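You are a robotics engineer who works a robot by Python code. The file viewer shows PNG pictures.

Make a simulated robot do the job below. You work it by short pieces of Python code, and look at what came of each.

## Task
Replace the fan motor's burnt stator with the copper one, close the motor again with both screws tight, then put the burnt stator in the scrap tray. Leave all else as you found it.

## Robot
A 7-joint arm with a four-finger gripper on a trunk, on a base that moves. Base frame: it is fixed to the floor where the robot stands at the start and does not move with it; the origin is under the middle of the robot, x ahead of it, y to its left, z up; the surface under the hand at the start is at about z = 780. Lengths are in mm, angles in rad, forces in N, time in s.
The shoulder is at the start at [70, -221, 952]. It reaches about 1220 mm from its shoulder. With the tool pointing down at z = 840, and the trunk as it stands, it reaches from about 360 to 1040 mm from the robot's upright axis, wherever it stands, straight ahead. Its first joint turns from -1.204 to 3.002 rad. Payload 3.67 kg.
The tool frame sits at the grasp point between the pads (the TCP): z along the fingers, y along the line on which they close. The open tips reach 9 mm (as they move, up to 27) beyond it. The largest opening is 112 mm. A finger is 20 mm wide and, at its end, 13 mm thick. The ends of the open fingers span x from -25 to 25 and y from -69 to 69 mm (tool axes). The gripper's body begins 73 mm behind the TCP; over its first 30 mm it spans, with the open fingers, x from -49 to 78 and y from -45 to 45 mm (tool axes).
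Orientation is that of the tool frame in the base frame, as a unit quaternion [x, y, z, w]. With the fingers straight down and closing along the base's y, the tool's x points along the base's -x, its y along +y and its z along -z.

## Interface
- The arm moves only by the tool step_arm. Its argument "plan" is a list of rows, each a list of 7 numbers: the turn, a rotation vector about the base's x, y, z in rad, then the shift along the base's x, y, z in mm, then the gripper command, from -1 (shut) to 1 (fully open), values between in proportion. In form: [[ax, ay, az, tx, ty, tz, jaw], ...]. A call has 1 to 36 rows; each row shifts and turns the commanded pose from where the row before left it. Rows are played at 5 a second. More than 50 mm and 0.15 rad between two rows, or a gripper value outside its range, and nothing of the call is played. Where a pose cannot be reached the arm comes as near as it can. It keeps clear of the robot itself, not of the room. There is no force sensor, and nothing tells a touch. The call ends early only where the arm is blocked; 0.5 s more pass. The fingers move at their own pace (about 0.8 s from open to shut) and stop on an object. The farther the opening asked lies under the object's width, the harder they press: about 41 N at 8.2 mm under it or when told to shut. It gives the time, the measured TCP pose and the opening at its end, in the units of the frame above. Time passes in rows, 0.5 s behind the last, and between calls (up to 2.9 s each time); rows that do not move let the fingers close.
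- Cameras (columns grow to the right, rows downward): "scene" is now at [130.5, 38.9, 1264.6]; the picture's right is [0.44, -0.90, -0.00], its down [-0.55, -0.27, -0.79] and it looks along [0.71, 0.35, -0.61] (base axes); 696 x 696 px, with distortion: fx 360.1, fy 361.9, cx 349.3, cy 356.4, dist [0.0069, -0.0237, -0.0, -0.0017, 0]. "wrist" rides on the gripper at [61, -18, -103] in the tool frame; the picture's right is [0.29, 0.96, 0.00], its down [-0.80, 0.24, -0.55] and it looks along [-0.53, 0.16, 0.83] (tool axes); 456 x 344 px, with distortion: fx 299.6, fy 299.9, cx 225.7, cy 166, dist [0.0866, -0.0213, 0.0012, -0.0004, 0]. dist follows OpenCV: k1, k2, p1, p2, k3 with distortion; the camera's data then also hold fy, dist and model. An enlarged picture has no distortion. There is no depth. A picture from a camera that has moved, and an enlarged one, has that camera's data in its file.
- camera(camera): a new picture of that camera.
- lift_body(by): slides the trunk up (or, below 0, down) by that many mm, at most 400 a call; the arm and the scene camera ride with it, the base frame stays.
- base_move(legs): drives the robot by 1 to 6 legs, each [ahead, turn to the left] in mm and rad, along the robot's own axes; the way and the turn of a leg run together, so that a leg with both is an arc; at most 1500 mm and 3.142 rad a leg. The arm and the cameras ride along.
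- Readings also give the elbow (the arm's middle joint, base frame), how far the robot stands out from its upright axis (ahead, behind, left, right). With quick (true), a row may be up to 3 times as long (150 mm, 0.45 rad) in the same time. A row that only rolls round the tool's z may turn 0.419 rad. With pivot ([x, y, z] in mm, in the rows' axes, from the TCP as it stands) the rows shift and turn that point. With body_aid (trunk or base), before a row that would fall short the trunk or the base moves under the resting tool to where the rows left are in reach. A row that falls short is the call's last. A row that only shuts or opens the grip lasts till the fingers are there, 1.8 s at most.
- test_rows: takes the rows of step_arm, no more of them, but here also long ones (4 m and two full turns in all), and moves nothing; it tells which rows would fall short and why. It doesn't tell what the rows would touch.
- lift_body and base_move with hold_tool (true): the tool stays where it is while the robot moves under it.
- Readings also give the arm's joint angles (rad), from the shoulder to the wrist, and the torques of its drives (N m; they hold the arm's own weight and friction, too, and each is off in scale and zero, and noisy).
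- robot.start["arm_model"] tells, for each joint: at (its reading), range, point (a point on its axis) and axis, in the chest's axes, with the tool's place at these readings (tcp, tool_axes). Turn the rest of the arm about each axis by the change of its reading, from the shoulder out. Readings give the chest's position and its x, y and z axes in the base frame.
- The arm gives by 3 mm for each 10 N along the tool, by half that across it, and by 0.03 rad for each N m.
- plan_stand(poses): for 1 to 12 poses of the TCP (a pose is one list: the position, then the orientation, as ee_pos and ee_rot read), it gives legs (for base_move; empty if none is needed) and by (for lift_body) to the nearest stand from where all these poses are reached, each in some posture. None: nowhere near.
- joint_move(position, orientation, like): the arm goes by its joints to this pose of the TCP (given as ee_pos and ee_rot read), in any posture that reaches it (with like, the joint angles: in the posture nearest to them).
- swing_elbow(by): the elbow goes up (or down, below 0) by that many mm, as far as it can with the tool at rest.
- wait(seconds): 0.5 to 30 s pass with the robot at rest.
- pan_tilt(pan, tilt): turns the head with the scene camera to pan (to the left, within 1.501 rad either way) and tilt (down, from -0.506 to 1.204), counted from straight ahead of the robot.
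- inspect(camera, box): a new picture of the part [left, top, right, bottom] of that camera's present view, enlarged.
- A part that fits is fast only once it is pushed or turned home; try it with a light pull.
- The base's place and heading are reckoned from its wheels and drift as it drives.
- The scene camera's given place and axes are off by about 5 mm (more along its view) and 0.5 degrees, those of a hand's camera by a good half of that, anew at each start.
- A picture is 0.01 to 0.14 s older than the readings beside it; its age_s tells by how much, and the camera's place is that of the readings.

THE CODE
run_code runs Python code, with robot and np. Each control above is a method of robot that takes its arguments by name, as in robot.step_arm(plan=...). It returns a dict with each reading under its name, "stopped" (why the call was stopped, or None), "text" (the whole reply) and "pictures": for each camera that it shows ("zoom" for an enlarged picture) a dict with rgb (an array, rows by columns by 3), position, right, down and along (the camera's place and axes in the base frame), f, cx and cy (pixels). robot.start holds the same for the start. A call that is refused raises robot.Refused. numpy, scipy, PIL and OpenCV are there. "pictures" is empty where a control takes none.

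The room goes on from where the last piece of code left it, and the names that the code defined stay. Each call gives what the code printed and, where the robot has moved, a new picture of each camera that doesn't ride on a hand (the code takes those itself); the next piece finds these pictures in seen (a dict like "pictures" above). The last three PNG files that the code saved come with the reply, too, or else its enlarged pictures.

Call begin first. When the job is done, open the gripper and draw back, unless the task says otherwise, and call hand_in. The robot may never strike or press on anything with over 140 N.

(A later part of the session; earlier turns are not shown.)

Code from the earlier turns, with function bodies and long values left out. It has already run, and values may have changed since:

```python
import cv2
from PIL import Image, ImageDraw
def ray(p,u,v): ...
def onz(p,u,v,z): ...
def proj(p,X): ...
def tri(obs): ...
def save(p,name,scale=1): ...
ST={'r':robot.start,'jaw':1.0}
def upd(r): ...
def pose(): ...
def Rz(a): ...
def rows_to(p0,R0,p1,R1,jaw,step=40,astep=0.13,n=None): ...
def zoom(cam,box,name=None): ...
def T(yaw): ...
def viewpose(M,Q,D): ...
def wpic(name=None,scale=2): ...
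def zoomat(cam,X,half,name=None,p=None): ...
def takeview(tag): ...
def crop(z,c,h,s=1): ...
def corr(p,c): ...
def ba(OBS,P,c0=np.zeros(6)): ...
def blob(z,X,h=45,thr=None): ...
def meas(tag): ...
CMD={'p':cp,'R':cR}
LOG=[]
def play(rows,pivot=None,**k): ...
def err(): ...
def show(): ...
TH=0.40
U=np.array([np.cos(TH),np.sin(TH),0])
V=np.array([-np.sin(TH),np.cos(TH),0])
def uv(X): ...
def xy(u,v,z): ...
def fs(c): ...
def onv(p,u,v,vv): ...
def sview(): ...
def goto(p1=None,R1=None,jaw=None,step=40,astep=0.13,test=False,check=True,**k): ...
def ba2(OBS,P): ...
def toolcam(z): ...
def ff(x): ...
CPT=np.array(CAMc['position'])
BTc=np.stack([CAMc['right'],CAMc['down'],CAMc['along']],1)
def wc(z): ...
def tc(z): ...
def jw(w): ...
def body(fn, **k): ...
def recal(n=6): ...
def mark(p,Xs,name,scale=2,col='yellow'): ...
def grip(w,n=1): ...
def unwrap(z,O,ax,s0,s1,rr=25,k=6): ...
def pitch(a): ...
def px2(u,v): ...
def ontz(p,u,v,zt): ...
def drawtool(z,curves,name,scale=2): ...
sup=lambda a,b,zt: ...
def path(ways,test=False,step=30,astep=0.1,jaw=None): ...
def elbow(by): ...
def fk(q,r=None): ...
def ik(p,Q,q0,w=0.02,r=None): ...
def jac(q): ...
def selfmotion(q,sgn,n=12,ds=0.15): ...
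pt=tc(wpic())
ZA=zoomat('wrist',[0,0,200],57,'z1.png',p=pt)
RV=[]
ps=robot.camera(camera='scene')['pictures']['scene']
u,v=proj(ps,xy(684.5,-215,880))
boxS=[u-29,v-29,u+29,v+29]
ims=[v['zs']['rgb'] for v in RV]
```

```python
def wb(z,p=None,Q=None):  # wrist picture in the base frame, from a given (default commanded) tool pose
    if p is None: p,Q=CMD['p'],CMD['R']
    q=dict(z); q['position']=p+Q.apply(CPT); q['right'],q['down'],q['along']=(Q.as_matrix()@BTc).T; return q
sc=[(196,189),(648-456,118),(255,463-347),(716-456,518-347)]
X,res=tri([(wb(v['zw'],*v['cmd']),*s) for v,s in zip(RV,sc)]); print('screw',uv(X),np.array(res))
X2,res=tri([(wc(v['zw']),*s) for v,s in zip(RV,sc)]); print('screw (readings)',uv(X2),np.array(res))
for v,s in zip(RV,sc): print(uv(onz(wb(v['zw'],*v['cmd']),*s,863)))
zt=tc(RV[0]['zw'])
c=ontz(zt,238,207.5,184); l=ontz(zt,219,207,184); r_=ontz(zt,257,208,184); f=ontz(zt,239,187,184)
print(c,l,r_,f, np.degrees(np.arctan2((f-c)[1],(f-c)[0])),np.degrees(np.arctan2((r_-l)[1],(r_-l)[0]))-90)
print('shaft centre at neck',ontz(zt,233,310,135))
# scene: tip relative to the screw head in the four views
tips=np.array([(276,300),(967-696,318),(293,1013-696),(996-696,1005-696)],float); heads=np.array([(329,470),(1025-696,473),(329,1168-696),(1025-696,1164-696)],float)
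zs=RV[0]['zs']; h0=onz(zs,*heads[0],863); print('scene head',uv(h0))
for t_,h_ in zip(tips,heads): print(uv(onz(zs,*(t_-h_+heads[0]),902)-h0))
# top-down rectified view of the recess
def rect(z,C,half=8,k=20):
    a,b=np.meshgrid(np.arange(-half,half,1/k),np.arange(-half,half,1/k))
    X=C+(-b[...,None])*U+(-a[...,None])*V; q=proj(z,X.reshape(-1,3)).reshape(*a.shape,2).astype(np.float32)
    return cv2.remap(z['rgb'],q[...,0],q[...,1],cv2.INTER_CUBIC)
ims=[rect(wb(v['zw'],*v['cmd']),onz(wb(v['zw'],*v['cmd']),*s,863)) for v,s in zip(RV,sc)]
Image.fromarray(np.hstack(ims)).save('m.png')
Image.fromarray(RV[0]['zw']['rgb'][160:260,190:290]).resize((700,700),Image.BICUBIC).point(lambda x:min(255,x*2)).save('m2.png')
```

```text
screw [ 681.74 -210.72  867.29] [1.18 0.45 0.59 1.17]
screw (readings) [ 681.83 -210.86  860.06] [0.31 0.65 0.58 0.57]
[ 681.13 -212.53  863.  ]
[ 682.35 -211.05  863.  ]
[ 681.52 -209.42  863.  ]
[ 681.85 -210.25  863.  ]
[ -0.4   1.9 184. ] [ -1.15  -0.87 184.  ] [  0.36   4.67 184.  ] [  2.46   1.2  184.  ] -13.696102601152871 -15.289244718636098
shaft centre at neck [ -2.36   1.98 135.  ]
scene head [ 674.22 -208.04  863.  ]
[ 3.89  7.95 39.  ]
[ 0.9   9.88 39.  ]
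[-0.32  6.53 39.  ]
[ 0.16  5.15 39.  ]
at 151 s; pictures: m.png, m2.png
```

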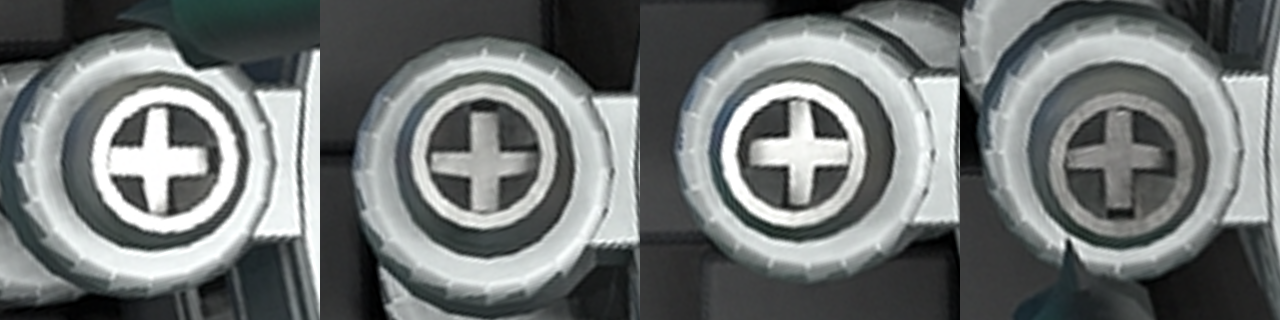

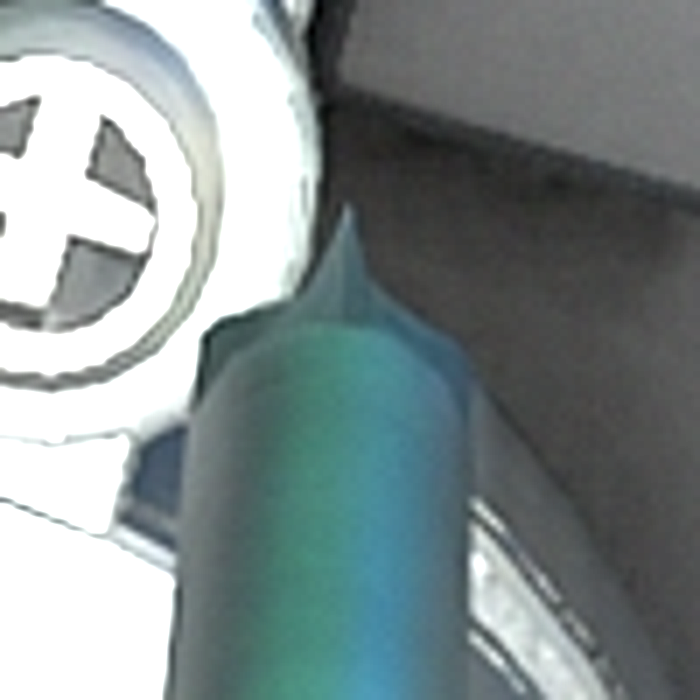

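```python
TIP=np.array([0.0,2.1,188.0]); BLADE=0.253
SL=xy(681.7,-210.8,865.0)
def tcp_for(tip,yaw): Q=T(yaw); return np.array(tip)-Q.apply(TIP),Q
def cur_yaw(near=None):
    x=CMD['R'].as_matrix()[:,0]; y=np.arctan2(x[1],x[0])+np.pi
    near=ST.get('yaw',3.54) if near is None else near
    return y+2*np.pi*np.round((near-y)/(2*np.pi))
def tipmove(tip,yaw,astep=0.14,step=20,check=True):
    y0=cur_yaw(); t0=CMD['p']+CMD['R'].apply(TIP)
    n=max(1,int(np.ceil(max(abs(yaw-y0)/astep,np.linalg.norm(np.array(tip)-t0)/step))))
    rows=[]; p0,R0=CMD['p'],CMD['R']
    for i in range(1,n+1):
        p1,R1=tcp_for(t0+(np.array(tip)-t0)*i/n,y0+(yaw-y0)*i/n)
        rows+=rows_to(p0,R0,p1,R1,ST['jaw'],n=1); p0,R0=p1,R1
    if check and n>3:
        t=robot.test_rows(plan=rows[:36])['text']
        if not t.startswith('every'): raise RuntimeError(t)
    ST['yaw']=yaw
    return play(rows)
ST['yaw']=3.54
Y0=0.132-np.pi/2
tipmove(SL+[0,0,30],Y0); tipmove(SL+[0,0,4],Y0,step=8); show()
def look(S,name='m.png',half=20):
    zw=zoomat('wrist',TIP,38,p=pt); zs=zoomat('scene',S+DS,half,p=PS)
    a=cv2.resize(zw['rgb'][60:300,108:348],(600,600),interpolation=cv2.INTER_CUBIC); b=cv2.resize(zs['rgb'],(600,600),interpolation=cv2.INTER_AREA)
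    im=np.hstack([a,b])
    if name: Image.fromarray(im).save(name)
    return zw,zs,im
PS=robot.camera(camera='scene')['pictures']['scene']; DS=xy(674.2,-208,863)-SL
zw,zs,_=look(SL)
```

```text
t 159.5 cmd [ 707.89   71.03 1057.  ] err [ 2.01 -0.23 -0.5 ] mrad [ 2. -4.  5.] w 31.6 
  q [2.92, -0.136, -0.058, 2.087, 0.192, -0.843, 1.679] tau [26.94, 2.2, -3.38, -13.45, 0.02, -0.02, -0.06] elbow [342.1, -27.5, 1571.3] chest z 1073.5
at 159 s; pictures: scene, m.png
```

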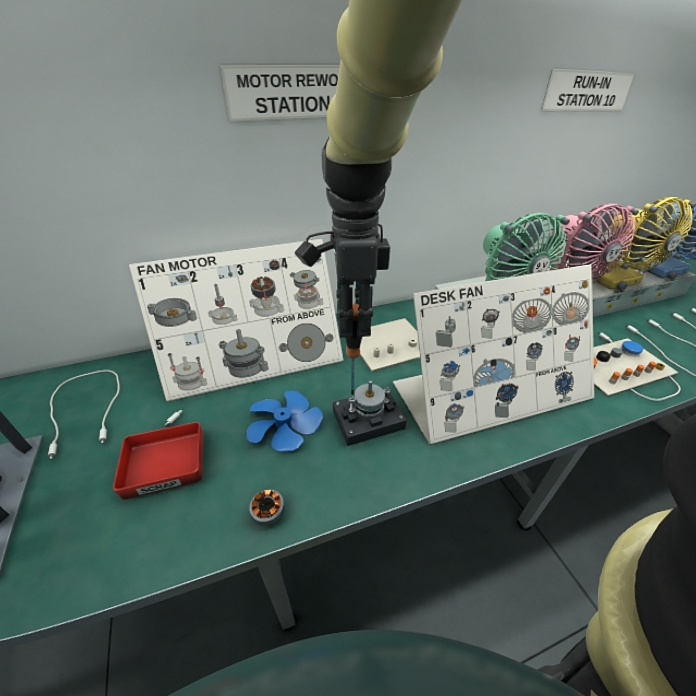

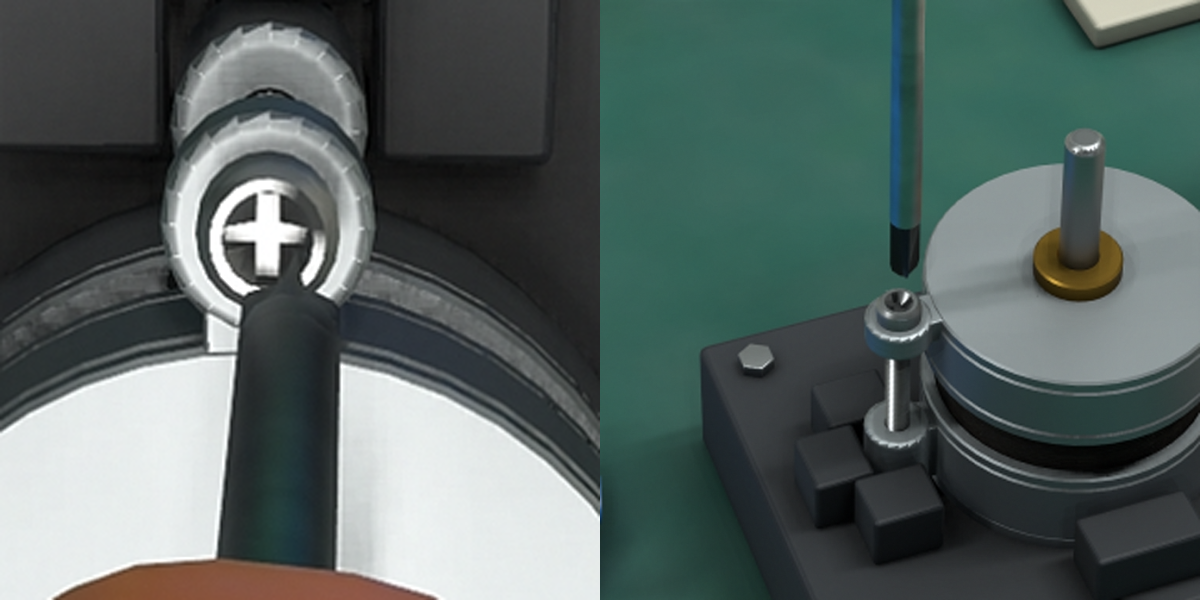

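```python
def rect_tool(z,zt,half=9,k=15,c=None):
    c=TIP[:2] if c is None else c
    a,b=np.meshgrid(np.arange(-half,half,1/k),np.arange(-half,half,1/k))
    X=np.stack([c[0]-b,c[1]+a,0*a+zt],-1); q=proj(tc(z),X.reshape(-1,3)).reshape(*a.shape,2).astype(np.float32)
    return cv2.remap(z['rgb'],q[...,0],q[...,1],cv2.INTER_CUBIC),q
def shaftmask(z,q):
    m=np.zeros(z['rgb'].shape[:2],np.uint8)
    pts=[TIP+[3.4*np.cos(t),3.4*np.sin(t),dz] for t in np.linspace(0,6.28,12) for dz in (-4,-70)]+[TIP]
    cv2.fillConvexPoly(m,cv2.convexHull(proj(tc(z),np.array(pts)).astype(np.int32)),1)
    return cv2.remap(m,q[...,0],q[...,1],cv2.INTER_NEAREST)>0
def find_head(z,gap,half=9,k=15,search=4.0):
    zt=TIP[2]+gap; im,q=rect_tool(z,zt,half,k); m=shaftmask(z,q)
    g=cv2.GaussianBlur(np.log(im.astype(np.float32).mean(2)+15),(0,0),1.0); gx=cv2.Sobel(g,cv2.CV_32F,1,0); gy=cv2.Sobel(g,cv2.CV_32F,0,1)
    mag=np.hypot(gx,gy); sc=np.minimum(mag,0.6)/(mag+1e-6); gx*=sc*~m; gy*=sc*~m
    n=int(4.5*k); yy,xx=np.mgrid[-n:n+1,-n:n+1].astype(np.float32); rr=np.hypot(xx,yy)+1e-6
    w=(np.exp(-((rr/k-2.9)/0.12)**2)/2.9-np.exp(-((rr/k-3.6)/0.14)**2)/3.6).astype(np.float32)
    S=cv2.filter2D(gx,-1,w*xx/rr)+cv2.filter2D(gy,-1,w*yy/rr)
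    c=half*k; s=int(search*k); sub=S[c-s:c+s+1,c-s:c+s+1]; iy,ix=np.unravel_index(sub.argmax(),sub.shape); cx,cy=ix+c-s,iy+c-s
    off=np.array([-(cy-c)/k,(cx-c)/k,0.])
    vis=im.copy(); cv2.circle(vis,(int(cx),int(cy)),int(3.6*k),(255,255,0),1); cv2.drawMarker(vis,(c,c),(255,0,0),cv2.MARKER_CROSS,12)
    return off,float(sub.max()),vis
off,sc_,vis=find_head(zw,4); print(off,sc_)
vs=[vis]
for v in RV:
    o,s_,vi=find_head(v['zw'],37,half=15,search=11); print(o,s_); vs.append(cv2.resize(vi,(270,270)))
Image.fromarray(np.hstack(vs)).save('m.png')
```

```text
[ 0.8  -2.33  0.  ] 162.30813598632812
[-8.47 -5.53  0.  ] 343.31610107421875
[ 2.27 -9.47  0.  ] 357.55694580078125
[5.53 0.47 0.  ] 356.23760986328125
[-2.47  4.2   0.  ] 281.33856201171875
at 159 s; pictures: m.png
```

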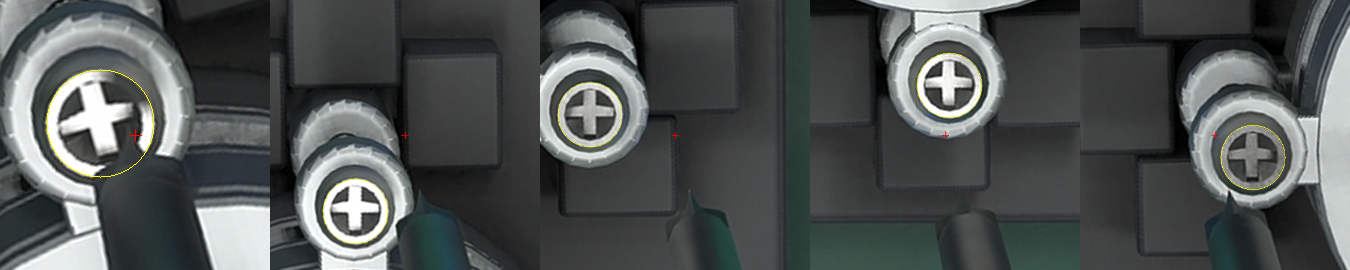

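```python
def tippos(): return CMD['p']+CMD['R'].apply(TIP)
def nudge(d): return play([[0,0,0,*map(float,d),ST['jaw']]])
def align(zhead,tol=0.55,it=4,verbose=True):
    for i in range(it):
        z=zoomat('wrist',TIP,38,p=pt); off,s,vis=find_head(z,tippos()[2]-zhead)
        if verbose: print('  align',off[:2],round(s))
        if s<70: Image.fromarray(vis).save('bad.png'); raise RuntimeError('head not found')
        if np.linalg.norm(off)<tol: break
        nudge(CMD['R'].apply(off)*[1,1,0]*0.85)
    return off,vis
off,vis=align(865); print(uv(tippos()))
ims=[]
for dz in [-3,-2,-2,-2]:
    nudge([0,0,dz]); show(); zw,zs,im=look(SL,None); ims.append(np.vstack([im[100:450,125:475],im[150:500,725:1075]]))
Image.fromarray(np.hstack(ims)).save('m.png')
```

```text
align [ 0.8  -2.33] 160
  align [0.   0.53] 102
[ 679.97 -209.62  869.  ]
t 160.6 cmd [ 705.84   71.44 1054.  ] err [ 0.36 -1.24  0.2 ] mrad [ 2. -4.  5.] w 31.6 
  q [2.922, -0.136, -0.056, 2.096, 0.194, -0.836, 1.677] tau [27.68, 2.93, -3.64, -13.88, 0.02, 0.07, -0.07] elbow [336.9, -23.8, 1570.8] chest z 1073.5
t 161.1 cmd [ 705.84   71.44 1052.  ] err [1.66 0.76 1.4 ] mrad [ 2. -4.  5.] w 31.6 
  q [2.92, -0.138, -0.056, 2.096, 0.195, -0.834, 1.677] tau [26.89, 2.78, -3.34, -13.97, 0.15, 0.14, -0.14] elbow [337.7, -24.1, 1570.1] chest z 1073.5
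t 161.8 cmd [ 705.84   71.44 1050.  ] err [ 1.46  0.86 -0.7 ] mrad [ 3. -5.  5.] w 31.6 
  q [2.915, -0.138, -0.054, 2.1, 0.197, -0.826, 1.677] tau [27.28, 2.48, -3.46, -12.33, 0.07, -0.2, -0.1] elbow [344.1, -27.1, 1569.8] chest z 1073.5
t 162.3 cmd [ 705.84   71.44 1048.  ] err [ 2.96 -0.14  0.9 ] mrad [ 5. -4.  5.] w 31.6 
  q [2.913, -0.136, -0.054, 2.1, 0.199, -0.824, 1.676] tau [25.99, 1.79, -3.1, -11.38, -0.09, -0.19, 0.0] elbow [339.9, -24.3, 1567.3] chest z 1073.6
at 162 s; pictures: scene, m.png
```

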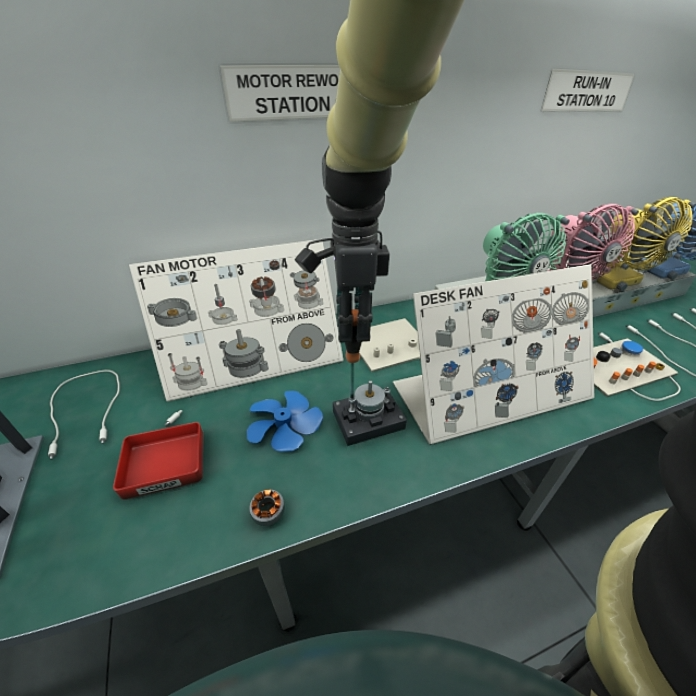

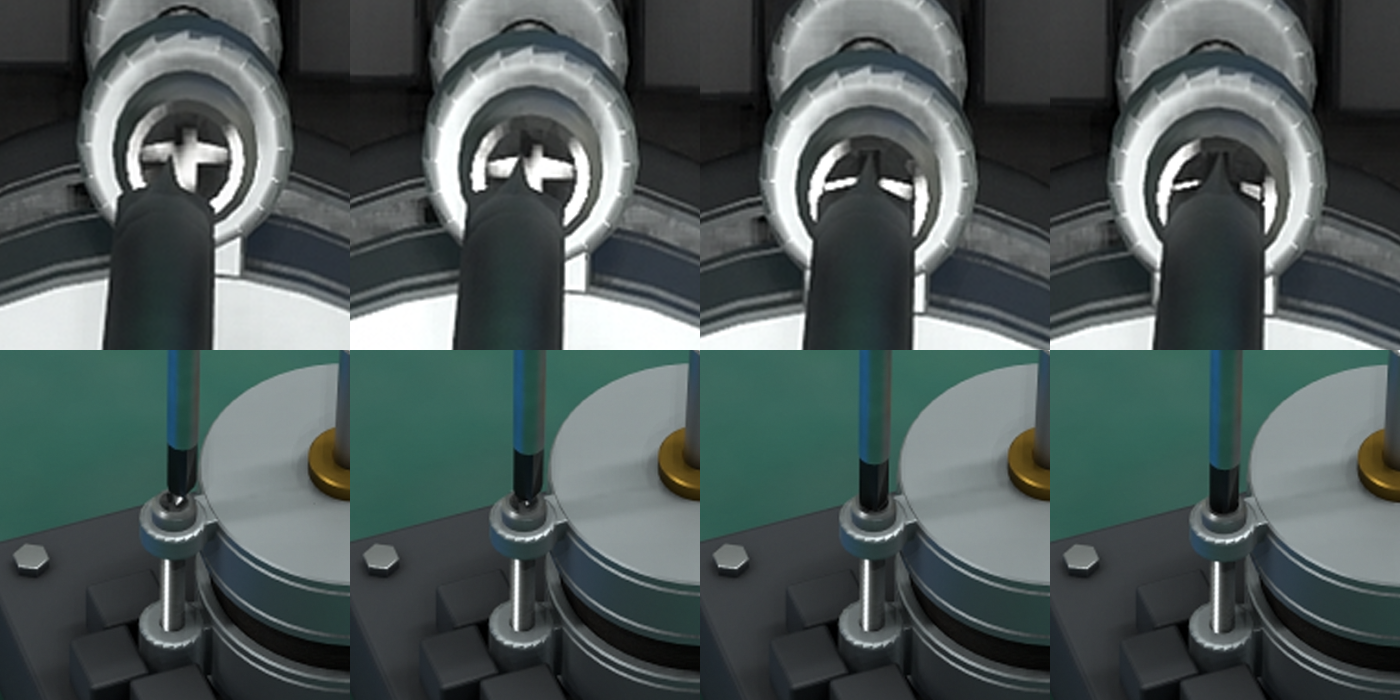

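```python
nudge([0,0,-2.5]); show()
ims=[]; zw,zs,im=look(SL,None); ims.append(np.vstack([im[100:450,125:475],im[150:500,725:1075]]))
for k in (1,2,3):
    tipmove(tippos(),Y0+0.26*k,astep=0.07); show(); zw,zs,im=look(SL,None); ims.append(np.vstack([im[100:450,125:475],im[150:500,725:1075]]))
Image.fromarray(np.hstack(ims)).save('m.png')
z=zoomat('wrist',[0,0,50],110,p=pt); drawtool(tc(z),[sup(15.5,16.5,-2),sup(15.5,16.5,37),[[0,0,-14]],[[0,0,187]]],'z2.png')
```

```text
t 162.7 cmd [ 705.84   71.44 1045.5 ] err [ 2.96 -0.14  3.4 ] mrad [ 5. -4.  5.] w 31.6 
  q [2.913, -0.134, -0.054, 2.1, 0.199, -0.824, 1.676] tau [22.97, 3.12, -2.91, -10.4, -0.02, -0.26, -0.14] elbow [341.7, -29.6, 1569.2] chest z 1073.6
t 163.8 cmd [ 705.98   70.92 1045.5 ] err [2.52 0.28 3.4 ] mrad [  1.  -3. -12.] w 31.6 
  q [2.915, -0.08, -0.017, 2.1, 0.112, -0.813, 1.517] tau [22.29, 1.11, -1.18, -9.39, -0.07, -0.29, -0.37] elbow [352.7, -50.6, 1570.5] chest z 1073.6
t 165.1 cmd [ 706.25   70.45 1045.5 ] err [ 3.15 -0.75  2.8 ] mrad [4. 0. 0.] w 31.6 
  q [2.913, -0.003, 0.028, 2.098, 0.0, -0.812, 1.347] tau [20.2, -1.33, -0.45, -8.61, -0.16, -0.22, -0.35] elbow [369.8, -85.2, 1572.0] chest z 1073.2
t 166.1 cmd [ 706.64   70.06 1045.5 ] err [0.86 0.94 4.1 ] mrad [ -1. -10.  -3.] w 31.6 
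  q [2.911, 0.047, 0.068, 2.1, -0.094, -0.812, 1.182] tau [20.43, -1.75, 0.73, -8.92, 0.14, -0.53, -0.1] elbow [377.0, -109.8, 1571.1] chest z 1075.0
at 166 s; pictures: scene, m.png, z2.png
```

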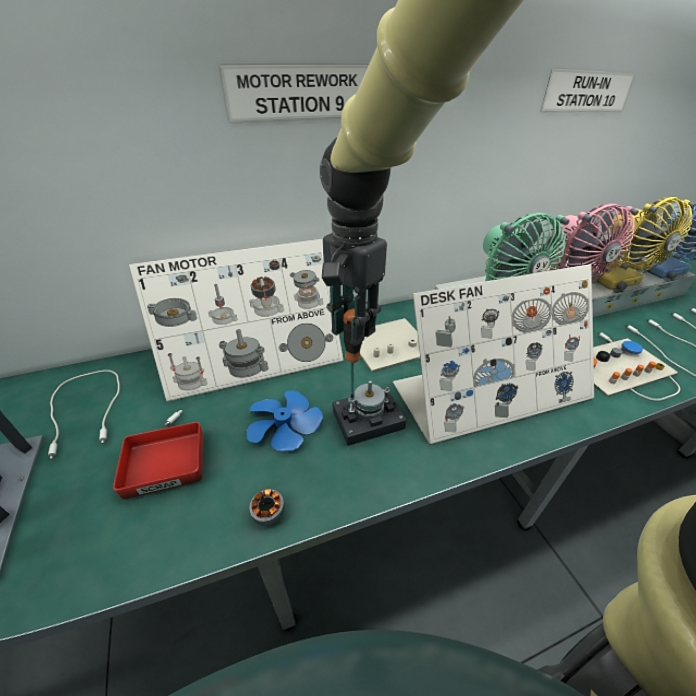

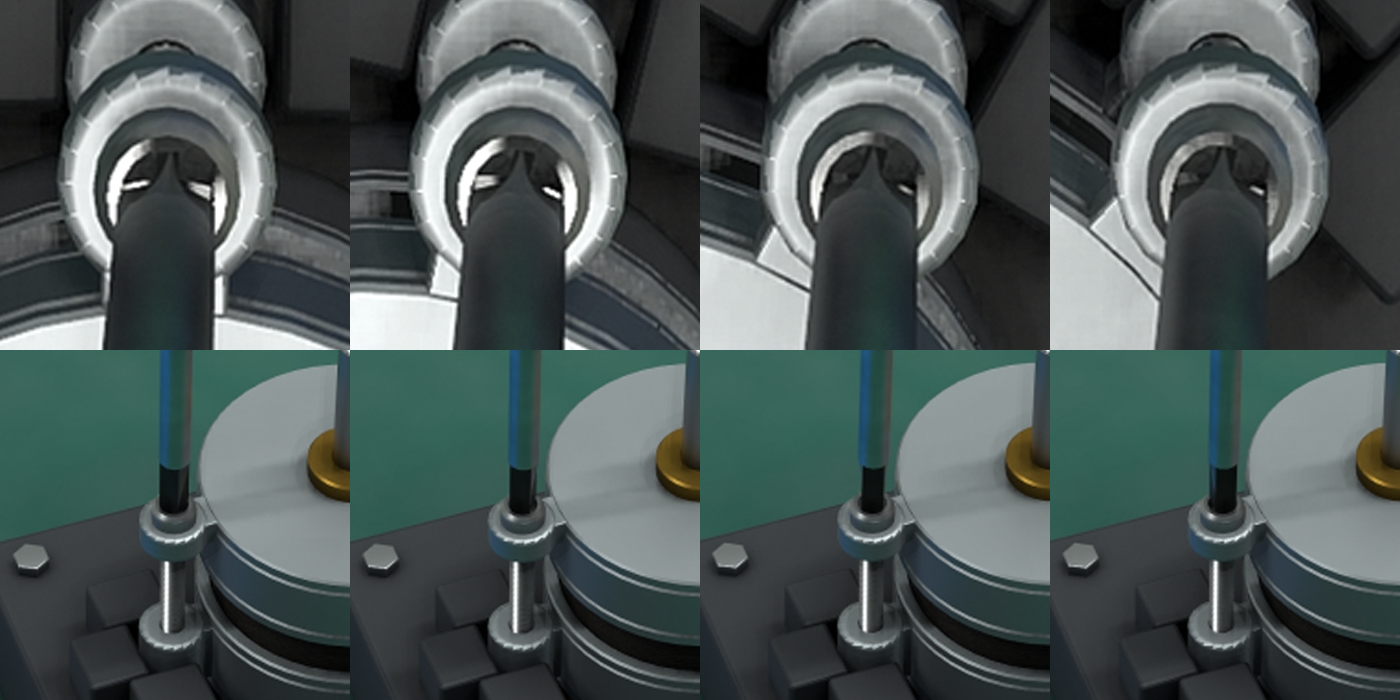

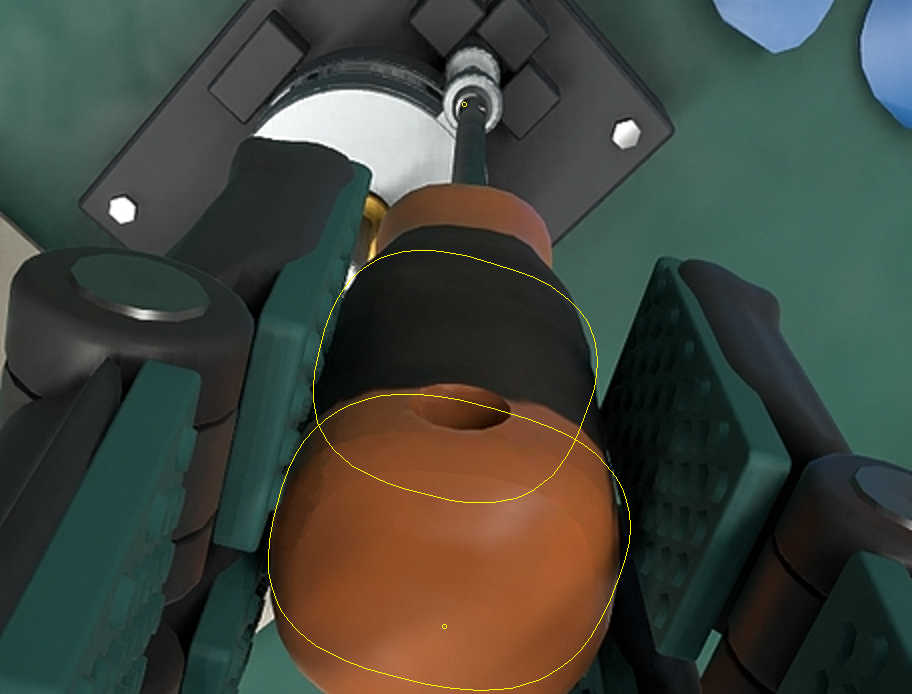

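```python
tp=tippos(); tp=xy(*((uv(tp)[:2]+uv(SL)[:2])/2),tp[2]+1.5)
ims=[]
for k in (1,2,3):
    tipmove(tp,Y0+np.pi/2*k,astep=0.12); show(); zw,zs,im=look(SL,None); ims.append(np.vstack([im[100:450,125:475],im[150:500,725:1075]]))
tipmove(tp+[0,0,16],cur_yaw(),step=6); show(); zw,zs,im=look(SL,None); ims.append(np.vstack([im[100:450,125:475],im[150:500,725:1075]]))
Image.fromarray(np.hstack(ims)).save('m.png'); print(uv(tippos()))
```

```text
t 168.1 cmd [ 709.23   69.43 1047.  ] err [-0.53  1.47  2.3 ] mrad [-4. -4.  2.] w 31.6 
  q [2.883, 0.243, 0.199, 2.094, -0.38, -0.866, 0.656] tau [24.09, -6.63, 4.01, -10.6, 0.14, -0.06, -0.06] elbow [424.5, -191.6, 1556.6] chest z 1074.9
t 171.3 cmd [ 711.03   71.79 1047.  ] err [-0.03 -0.09  2.  ] mrad [ 3. -5.  2.] w 31.6 
  q [2.744, 0.586, 0.503, 2.091, -0.801, -1.086, -0.522] tau [26.87, -13.84, 10.2, -9.12, 0.15, 0.06, -0.05] elbow [516.8, -322.0, 1468.5] chest z 1074.8
t 174.4 cmd [ 708.67   73.6  1047.  ] err [-0.67 -1.1   1.5 ] mrad [ 8. -1.  4.] w 31.6 
  q [2.55, 0.787, 0.794, 2.094, -1.0, -1.292, -1.915] tau [27.85, -15.59, 11.56, -6.56, 0.25, -0.22, -0.02] elbow [580.4, -378.3, 1380.2] chest z 1074.9
t 175.6 cmd [ 708.67   73.6  1063.  ] err [ 0.73 -3.   -2.6 ] mrad [-0.  2.  0.] w 31.6 
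  q [2.564, 0.784, 0.798, 2.082, -0.977, -1.314, -1.925] tau [30.81, -15.77, 15.72, -9.75, 0.14, 0.18, -0.01] elbow [579.4, -380.8, 1383.8] chest z 1073.6
[ 680.83 -210.21  875.  ]
at 176 s; pictures: scene, m.png
```

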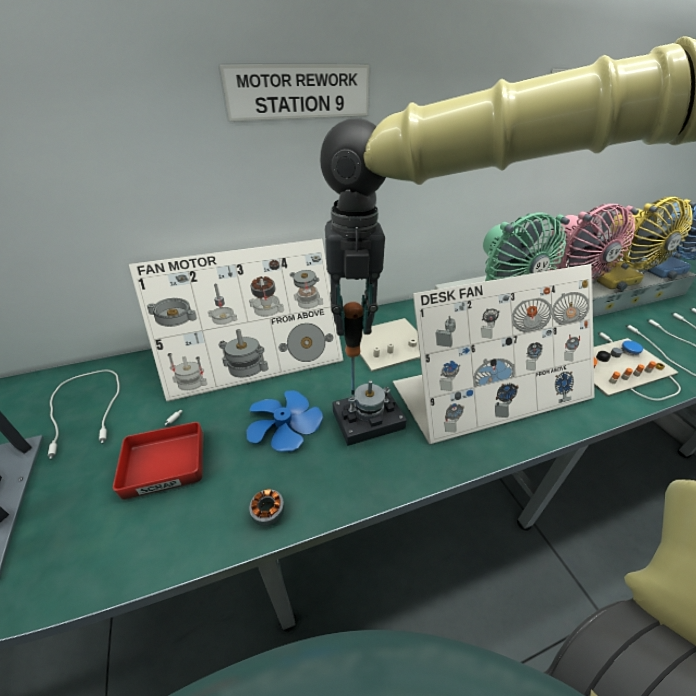

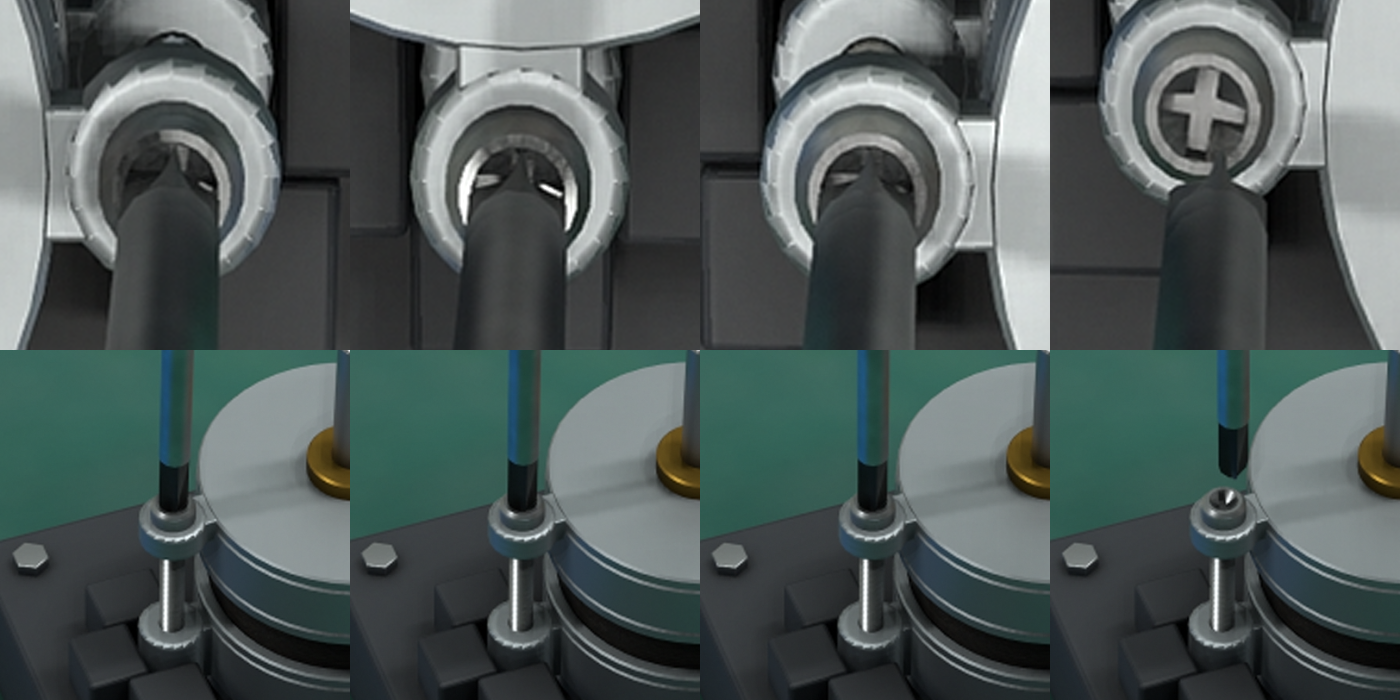

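```python
def slot_angle(z,gap,off):
    k=15; im,q=rect_tool(z,TIP[2]+gap,4,k,c=TIP[:2]+off[:2]); m=shaftmask(z,q)
    g=np.log(im.astype(np.float32).mean(2)+15); n=g.shape[0]; yy,xx=(np.mgrid[:n,:n]-n/2)/k
    x=-yy; y=xx; rr=np.hypot(x,y); a=np.arctan2(y,x); w=(rr>1.1)&(rr<2.2)&~m
    A=np.stack([np.ones(w.sum()),np.cos(a[w]),np.sin(a[w]),np.cos(4*a[w]),np.sin(4*a[w])],1); c=np.linalg.lstsq(A,g[w],rcond=None)[0]
    return np.arctan2(c[4],c[3])/4, np.hypot(c[3],c[4])   # slot angle in the tool frame
def wrapq(a): return (a+np.pi/4)%(np.pi/2)-np.pi/4
def survey(S):
    gap=tippos()[2]-S['z']; z=zoomat('wrist',TIP+[0,0,gap],38,p=pt); off,s,vis=find_head(z,gap,search=5)
    a,amp=slot_angle(z,gap,off)
    # the blades lie at -BLADE in the tool frame; yaw that lines them up:
    yaw=cur_yaw()-wrapq(a+BLADE)
    return dict(off=off,score=s,yaw=yaw,amp=amp,vis=vis)
def headshot(S):
    z=zoomat('scene',np.r_[S['xy'],858]+DS,12,p=PS); return z
HS=[]
def stroke(S,sgn,ystart,turn=1.5*np.pi,press=3.0,lead=0.7,verbose=False):
    # from hover: measure the slots, go to the start heading, centre, seat, turn, lift
    sv=survey(S)
    if sv['score']<70 or sv['amp']<0.08: Image.fromarray(sv['vis']).save('bad.png'); raise RuntimeError(f'unclear head {sv["score"]} {sv["amp"]}')
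    y0=ystart+wrapq(sv['yaw']-ystart)
    xy0=S['xy']+S.get(('d',sgn),np.zeros(2))
    tipmove(np.r_[xy0,S['z']+9],y0,astep=0.145)
    off,vis=align(S['z'],tol=0.7,verbose=verbose); xy1=tippos()[:2]; S[('d',sgn)]=0.5*(xy0+xy1)-S['xy']
    zs=S['z']-4.0-press
    tipmove(np.r_[xy1,S['z']+1],y0,step=4); tipmove(np.r_[xy1,zs],y0,step=3)
    z=zoomat('wrist',TIP,38,p=pt); o,s,vis=find_head(z,-3.5,search=3); e0=err()[0][2]
    if np.linalg.norm(o)>1.6 and s>60:
        Image.fromarray(vis).save('bad.png'); tipmove(np.r_[xy1,S['z']+10],y0,step=5); raise RuntimeError(f'not seated {o} {s}')
    dz=sgn*lead*turn/(2*np.pi)
    tipmove(np.r_[S['xy'],zs+dz],y0+sgn*turn,astep=0.13); tq=ST['r']['joint torques'][6]; e1=err()
    z=zoomat('wrist',TIP,38,p=pt); o1,s1,vis1=find_head(z,-3.5,search=3)
    S['z']+=dz; S['turn']=S.get('turn',0)+sgn*turn
    tipmove(np.r_[S['xy'],S['z']+12],cur_yaw(),step=6)
    sv2=survey(S); HS.append(headshot(S))
    print(f"stroke y0 {y0:.2f} seat {o[:2]} {s:.0f} ez {e0:.1f} | end {o1[:2]} {s1:.0f} ez {e1[0][2]:.1f} tq {tq} | slot lag {np.degrees(sv2['yaw']-cur_yaw()):.0f} amp {sv2['amp']:.2f} total {S['turn']/2/np.pi:.2f} elbow z {ST['r']['elbow'][2]}")
    return np.vstack([vis,vis1,sv2['vis'],cv2.resize(HS[-1]['rgb'],(270,270),interpolation=cv2.INTER_AREA)])
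SLd=dict(xy=xy(681.0,-210.3,0)[:2],z=865.5,turn=1.5*np.pi)
sv=survey(SLd); print({k:v for k,v in sv.items() if k!='vis'}, cur_yaw()); HS.append(headshot(SLd))
ims=[stroke(SLd,+1,Y0,verbose=True) for i in range(3)]
Image.fromarray(np.hstack(ims)).save('m.png')
```

```text
{'off': array([ 1.33, -1.87,  0.  ]), 'score': 257.07293701171875, 'yaw': np.float64(3.140724193763967), 'amp': np.float64(0.29512797771182125)} 3.2735926535897932
  align [-1.07 -0.67] 180
  align [0.4  0.53] 197
stroke y0 -1.57 seat [ 0.73 -0.53] 55 ez 2.2 | end [-0.6 -3. ] 62 ez 2.6 tq 0.0 | slot lag 8 amp 0.57 total 1.50 elbow z 1394.6
  align [-2.27 -0.13] 128
  align [-0.27 -0.13] 158
stroke y0 -1.43 seat [2.6  0.33] 54 ez 3.4 | end [ 1.93 -2.8 ] 59 ez 3.2 tq -0.12 | slot lag 9 amp 0.13 total 2.25 elbow z 1385.2
  align [ 1.6 -0.4] 202
  align [0.67 0.27] 172
  align [-0.6 -0.4] 173
  align [-0.53  0.07] 174
stroke y0 -1.27 seat [-0.13 -0.73] 62 ez 4.7 | end [-0.33 -0.73] 78 ez 2.5 tq -0.01 | slot lag -14 amp 0.33 total 3.00 elbow z 1378.3
at 233 s; pictures: scene, m.png
```

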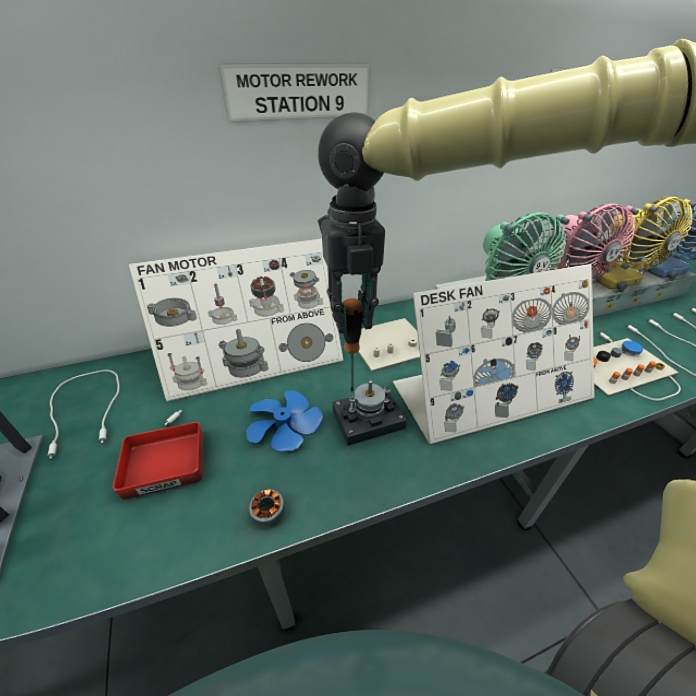

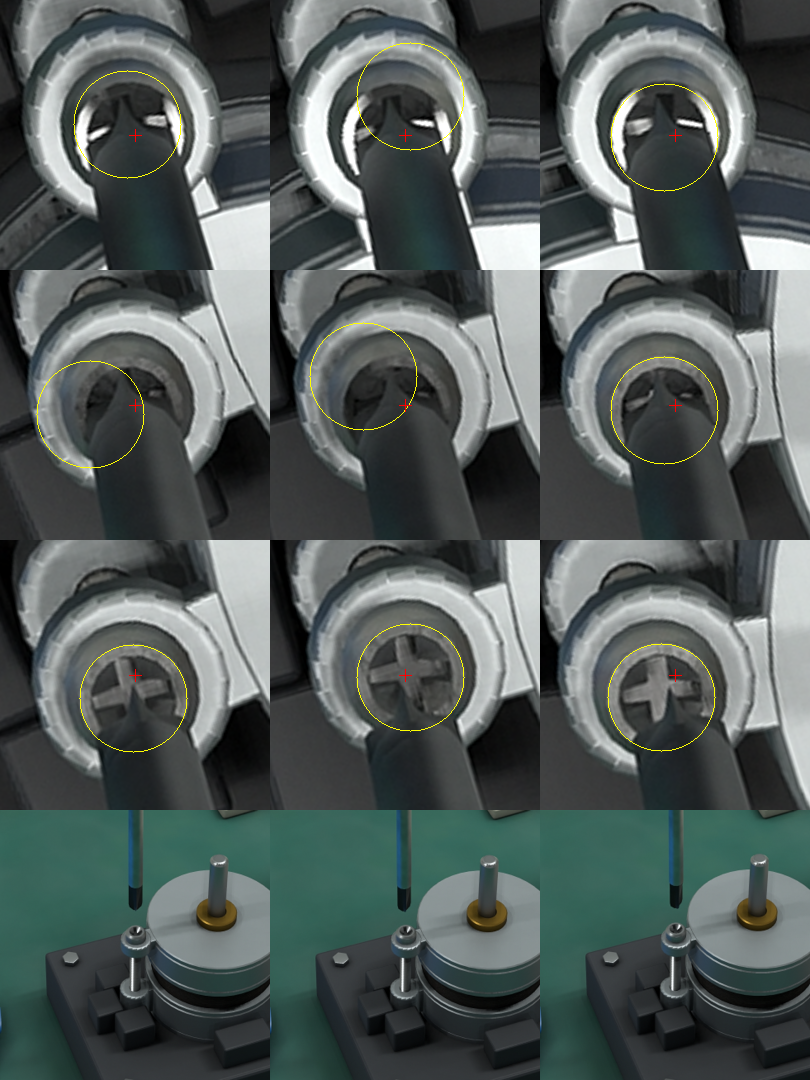

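```python
def hcrop(z,C,s=2,w=60,h0=90,h1=170):
    u,v=proj(z,C+DS); u=int(round(u)); v=int(round(v))
    return cv2.resize(z['rgb'][max(0,v-h0):v+h1,u-w:u+w],None,fx=s,fy=s,interpolation=cv2.INTER_CUBIC)
print(HS[0]['f'],RV[0]['zs']['f'],HS[0]['rgb'].shape)
ims=[hcrop(z,SL,h0=70) for z in [RV[0]['zs']]+HS]
Image.fromarray(np.hstack(ims)).save('m.png')
```

```text
4225.6 4225.6 (696, 696, 3)
at 233 s; pictures: m.png
```

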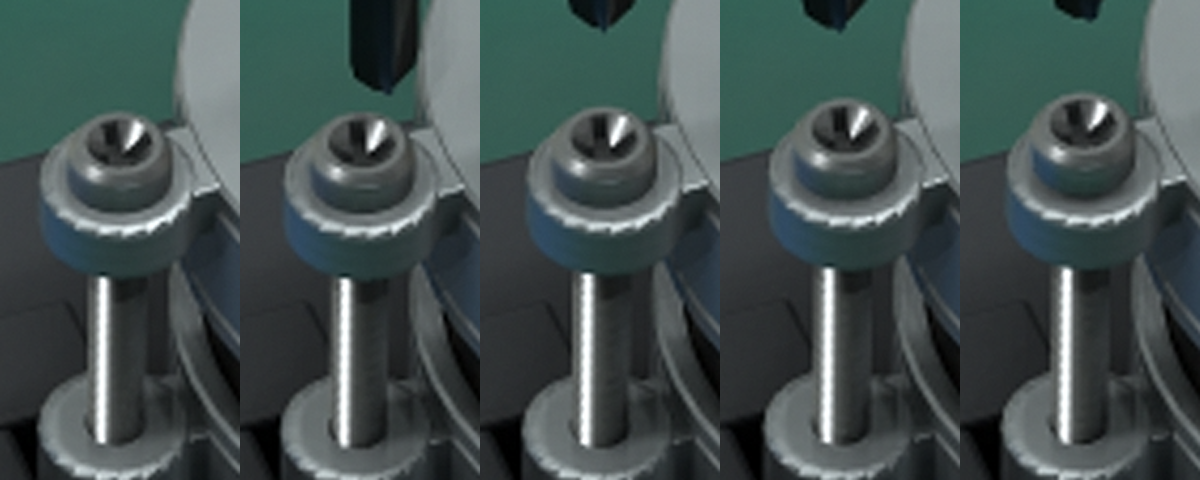

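```python
def slot_angle(z,gap,off):
    k=15; im,q=rect_tool(z,TIP[2]+gap+2.0,4,k,c=TIP[:2]+off[:2]); m=shaftmask(z,q)
    g=np.log(im.astype(np.float32).mean(2)+15); n=g.shape[0]; yy,xx=(np.mgrid[:n,:n]-n/2)/k
    x=-yy; y=xx; rr=np.hypot(x,y); a=np.arctan2(y,x); w=(rr>1.1)&(rr<2.1)&~m
    A=np.stack([np.ones(w.sum()),np.cos(a[w]),np.sin(a[w]),np.cos(2*a[w]),np.sin(2*a[w]),np.cos(4*a[w]),np.sin(4*a[w])],1); c=np.linalg.lstsq(A,g[w],rcond=None)[0]
    return np.arctan2(c[6],c[5])/4, np.hypot(c[5],c[6])
def match(img,tpl,at,rad=40):
    h,w=tpl.shape[:2]; x0=max(0,int(at[0])-rad); y0=max(0,int(at[1])-rad)
    r=cv2.matchTemplate(img[y0:y0+h+2*rad,x0:x0+w+2*rad],tpl,cv2.TM_CCOEFF_NORMED); iy,ix=np.unravel_index(r.argmax(),r.shape)
    def sub(a,b,c): 
        d=a-2*b+c; return 0 if d==0 else 0.5*(a-c)/d
    dx=sub(*r[iy,ix-1:ix+2]) if 0<ix<r.shape[1]-1 else 0; dy=sub(*r[iy-1:iy+2,ix]) if 0<iy<r.shape[0]-1 else 0
    return np.array([x0+ix+dx,y0+iy+dy]),r.max()
def mkref(z,head,ear,lug):
    im=z['rgb']; T_={}
    for k,(x0,y0,x1,y1) in dict(head=head,ear=ear,lug=lug).items(): T_[k]=(im[y0:y1,x0:x1].copy(),np.array([x0-z['cx'],y0-z['cy']]))
    return T_
def heights(z,ref):
    d={};sc={}
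    for k,(tpl,o) in ref.items():
        at=o+[z['cx'],z['cy']]; m,s=match(z['rgb'],tpl,at,rad=45 if k=='head' else 18); d[k]=m-at; sc[k]=s
    ppm=abs((proj(z,SL+DS+[0,0,1])-proj(z,SL+DS))[1])
    return dict(head=round(float(-(d['head']-d['lug'])[1]/ppm),2),hx=round(float((d['head']-d['lug'])[0]/5.7),2),ear=round(float(-(d['ear']-d['lug'])[1]/ppm),2),q=[round(float(s),2) for s in sc.values()])
REFL=mkref(RV[0]['zs'],(311,458,349,490),(290,507,364,540),(288,605,362,670))
for z in HS: print(heights(z,REFL))
ims=[]
for i in range(3):
    ims.append(stroke(SLd,+1,Y0,lead=0.8)); print(heights(HS[-1],REFL))
Image.fromarray(np.hstack(ims)).save('m.png')
Image.fromarray(np.hstack([hcrop(z,SL,h0=70) for z in HS[-5:]])).save('m2.png')
```

```text
{'head': 0.35, 'hx': 0.05, 'ear': 0.28, 'q': [0.94, 0.98, 0.98]}
{'head': 0.93, 'hx': 0.03, 'ear': 0.78, 'q': [0.94, 0.98, 0.98]}
{'head': 1.65, 'hx': 0.04, 'ear': 1.01, 'q': [0.96, 0.97, 0.99]}
{'head': 2.37, 'hx': 0.04, 'ear': 1.11, 'q': [0.99, 0.97, 0.98]}
stroke y0 -1.37 seat [ 0.8  -0.47] 62 ez 2.7 | end [-0.33 -0.73] 81 ez 2.8 tq -0.07 | slot lag -7 amp 0.07 total 3.75 elbow z 1382.5
{'head': 2.86, 'hx': 0.02, 'ear': 1.08, 'q': [0.98, 0.98, 0.98]}
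Traceback (most recent call last):
  File "code57", line 29, in <module>
    ims.append(stroke(SLd,+1,Y0,lead=0.8)); print(heights(HS[-1],REFL))
               ~~~~~~^^^^^^^^^^^^^^^^^^^^
  File "code55", line 21, in stroke
    if sv['score']<70 or sv['amp']<0.08: Image.fromarray(sv['vis']).save('bad.png'); raise RuntimeError(f'unclear head {sv["score"]} {sv["amp"]}')
                                                                                     ^^^^^^^^^^^^^^^^^^^^^^^^^^^^^^^^^^^^^^^^^^^^^^^^^^^^^^^^^^^^^
RuntimeError: unclear head 71.31072235107422 0.0670563443669284
at 252 s; pictures: scene, bad.png
```

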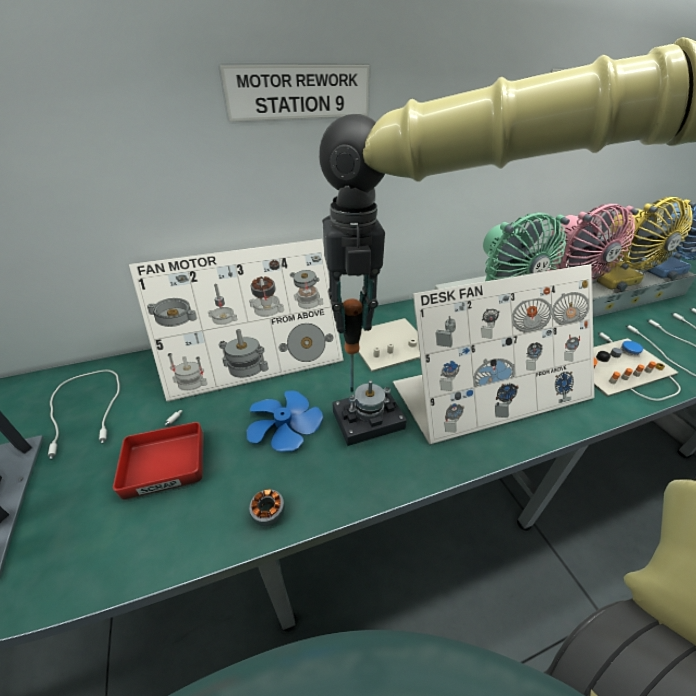

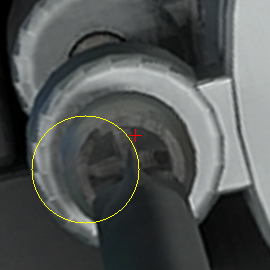

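```python
def find_circ(z,gap,radii,half=12,k=12,search=4.0):
    zt=TIP[2]+gap; im,q=rect_tool(z,zt,half,k); m=shaftmask(z,q)
    g=cv2.GaussianBlur(np.log(im.astype(np.float32).mean(2)+15),(0,0),1.0); gx=cv2.Sobel(g,cv2.CV_32F,1,0); gy=cv2.Sobel(g,cv2.CV_32F,0,1)
    mag=np.hypot(gx,gy); sc=np.minimum(mag,0.6)/(mag+1e-6); gx*=sc*~m; gy*=sc*~m
    n=int(7.5*k); yy,xx=np.mgrid[-n:n+1,-n:n+1].astype(np.float32); rr=np.hypot(xx,yy)+1e-6
    w=sum(s*np.exp(-((rr/k-r0)/0.18)**2)/r0 for r0,s in radii).astype(np.float32)
    S=cv2.filter2D(gx,-1,w*xx/rr)+cv2.filter2D(gy,-1,w*yy/rr)
    c=half*k; s=int(search*k); sub=S[c-s:c+s+1,c-s:c+s+1]; iy,ix=np.unravel_index(sub.argmax(),sub.shape); cx,cy=ix+c-s,iy+c-s
    vis=im.copy()
    for r0,_ in radii: cv2.circle(vis,(int(cx),int(cy)),int(r0*k),(255,255,0),1)
    cv2.drawMarker(vis,(c,c),(255,0,0),cv2.MARKER_CROSS,12)
    return np.array([-(cy-c)/k,(cx-c)/k,0.]),float(sub.max()),cv2.resize(vis,(270,270))
for r0 in (6.0,6.2,6.4,6.6):
    print(r0,[(lambda o:(o[0][:2].round(2).tolist(),round(o[1])))(find_circ(v['zw'],41.5,[(r0,-1)],half=20,search=11)) for v in RV])
z=zoomat('wrist',TIP,38,p=pt); o=find_circ(z,tippos()[2]-861.5,[(6.4,-1)]); print(o[:2]); Image.fromarray(o[2]).save('m.png')
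```

```text
6.0 [([-8.5, -5.75], 107), ([2.42, -9.5], 130), ([5.5, 0.58], 117), ([-2.58, 4.25], 99)]
6.2 [([-8.25, -5.58], 121), ([2.5, -9.25], 131), ([5.25, 0.75], 130), ([-2.42, 4.0], 111)]
6.4 [([-8.17, -5.5], 119), ([2.17, -9.17], 137), ([5.17, 0.42], 131), ([-2.42, 3.83], 115)]
6.6 [([-8.67, -5.42], 87), ([2.17, -9.58], 110), ([5.58, 0.42], 121), ([-2.5, 4.42], 89)]
(array([-2.42, -0.42,  0.  ]), 107.31851196289062)
at 252 s; pictures: m.png
```

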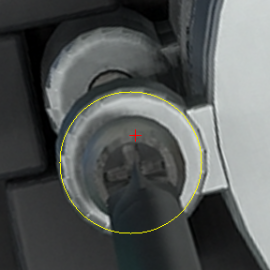

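```python
TIP=np.array([-0.3,1.55,188.0]); ZEAR=861.5
def ear_off(search=4.0):
    gap=tippos()[2]-ZEAR
    z=zoomat('wrist',TIP+[0,0,max(gap,0)],38,p=pt); return (*find_circ(z,gap,[(6.3,-1)],search=search),z)
def align(tol=0.7,it=4,verbose=False):
    for i in range(it):
        off,s,vis,z=ear_off(4.5)
        if verbose: print('  align',off[:2],round(s))
        if s<55: Image.fromarray(vis).save('bad.png'); raise RuntimeError(f'ear not found {s}')
        if np.linalg.norm(off)<tol: break
        nudge(CMD['R'].apply(off)*[1,1,0]*0.8)
    return off,vis
def engage(S,sgn,ystart,press=3.0,verbose=False):
    y0=ystart+wrapq(S['slot']-ystart)
    xy0=S['xy']+S.get(('d',sgn),np.zeros(2))
    tipmove(np.r_[xy0,S['z']+9],y0,astep=0.145); tipmove(np.r_[xy0,S['z']+4],y0,step=5)
    off,vis=align(verbose=verbose); xy1=tippos()[:2]; S[('d',sgn)]=0.5*(xy0+xy1)-S['xy']
    zs=S['z']-4.0-press
    tipmove(np.r_[xy1,zs],y0,step=3)
    ze=zs+err()[0][2]
    z=zoomat('wrist',TIP,38,p=pt); o,s,vis=find_circ(z,S['z']-4-ZEAR,[(6.3,-1)])
    if np.linalg.norm(o)>1.8:
        Image.fromarray(vis).save('bad.png'); tipmove(np.r_[xy1,S['z']+10],y0,step=5); raise RuntimeError(f'not seated {o} {s}')
    return y0,zs,o,ze,vis
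def stroke(S,sgn,ystart,turn=1.5*np.pi,press=3.0,lead=0.8,verbose=False):
    y0,zs,o,ze,vis=engage(S,sgn,ystart,press,verbose)
    dz=sgn*lead*turn/(2*np.pi)
    tipmove(np.r_[S['xy'],zs+dz],y0+sgn*turn,astep=0.13); tq=ST['r']['joint torques'][6]; e1=err()
    z=zoomat('wrist',TIP,38,p=pt); o1,s1,vis1=find_circ(z,S['z']+dz-4-ZEAR,[(6.3,-1)])
    S['turn']=S.get('turn',0)+sgn*turn; S['slot']=cur_yaw()-sgn*0.06
    tipmove(np.r_[S['xy'],S['z']+13],cur_yaw(),step=6)
    HS.append(headshot(S)); h=heights(HS[-1],S['ref']); S['z']=S['z0']+h['head'] if h['q'][0]>0.8 else S['z']+dz
    vis2=ear_off()[2]
    print(f"y0 {y0:.2f} seat {o[:2]} z {ze:.1f} | end {o1[:2]} z {zs+dz+e1[0][2]:.1f} tq {tq} | total {S['turn']/2/np.pi:.2f}",h)
    return np.vstack([vis,vis1,vis2])
SLd.update(slot=cur_yaw()-0.06,ref=REFL,z0=865.0,z=867.9)
ims=[stroke(SLd,+1,Y0) for i in range(3)]
Image.fromarray(np.hstack(ims)).save('m.png')
Image.fromarray(np.hstack([hcrop(z,SL,h0=80) for z in HS[-5:]])).save('m2.png')
```

```text
y0 -1.43 seat [ 0.   -0.33] z 864.0 | end [-0.5 -0.5] z 864.9 tq -0.04 | total 4.50 {'head': 3.44, 'hx': 0.03, 'ear': 1.06, 'q': [0.98, 0.98, 0.96]}
y0 -1.49 seat [-0.25 -0.42] z 864.6 | end [-0.17 -0.58] z 864.1 tq -0.1 | total 5.25 {'head': 4.09, 'hx': 0.16, 'ear': 1.07, 'q': [0.94, 0.98, 0.9]}
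y0 -1.55 seat [-0.42 -0.5 ] z 865.4 | end [-1.   -0.67] z 866.0 tq -0.06 | total 6.00 {'head': 3.91, 'hx': 0.18, 'ear': 1.02, 'q': [0.96, 0.99, 0.91]}
at 308 s; pictures: scene, m.png, m2.png
```

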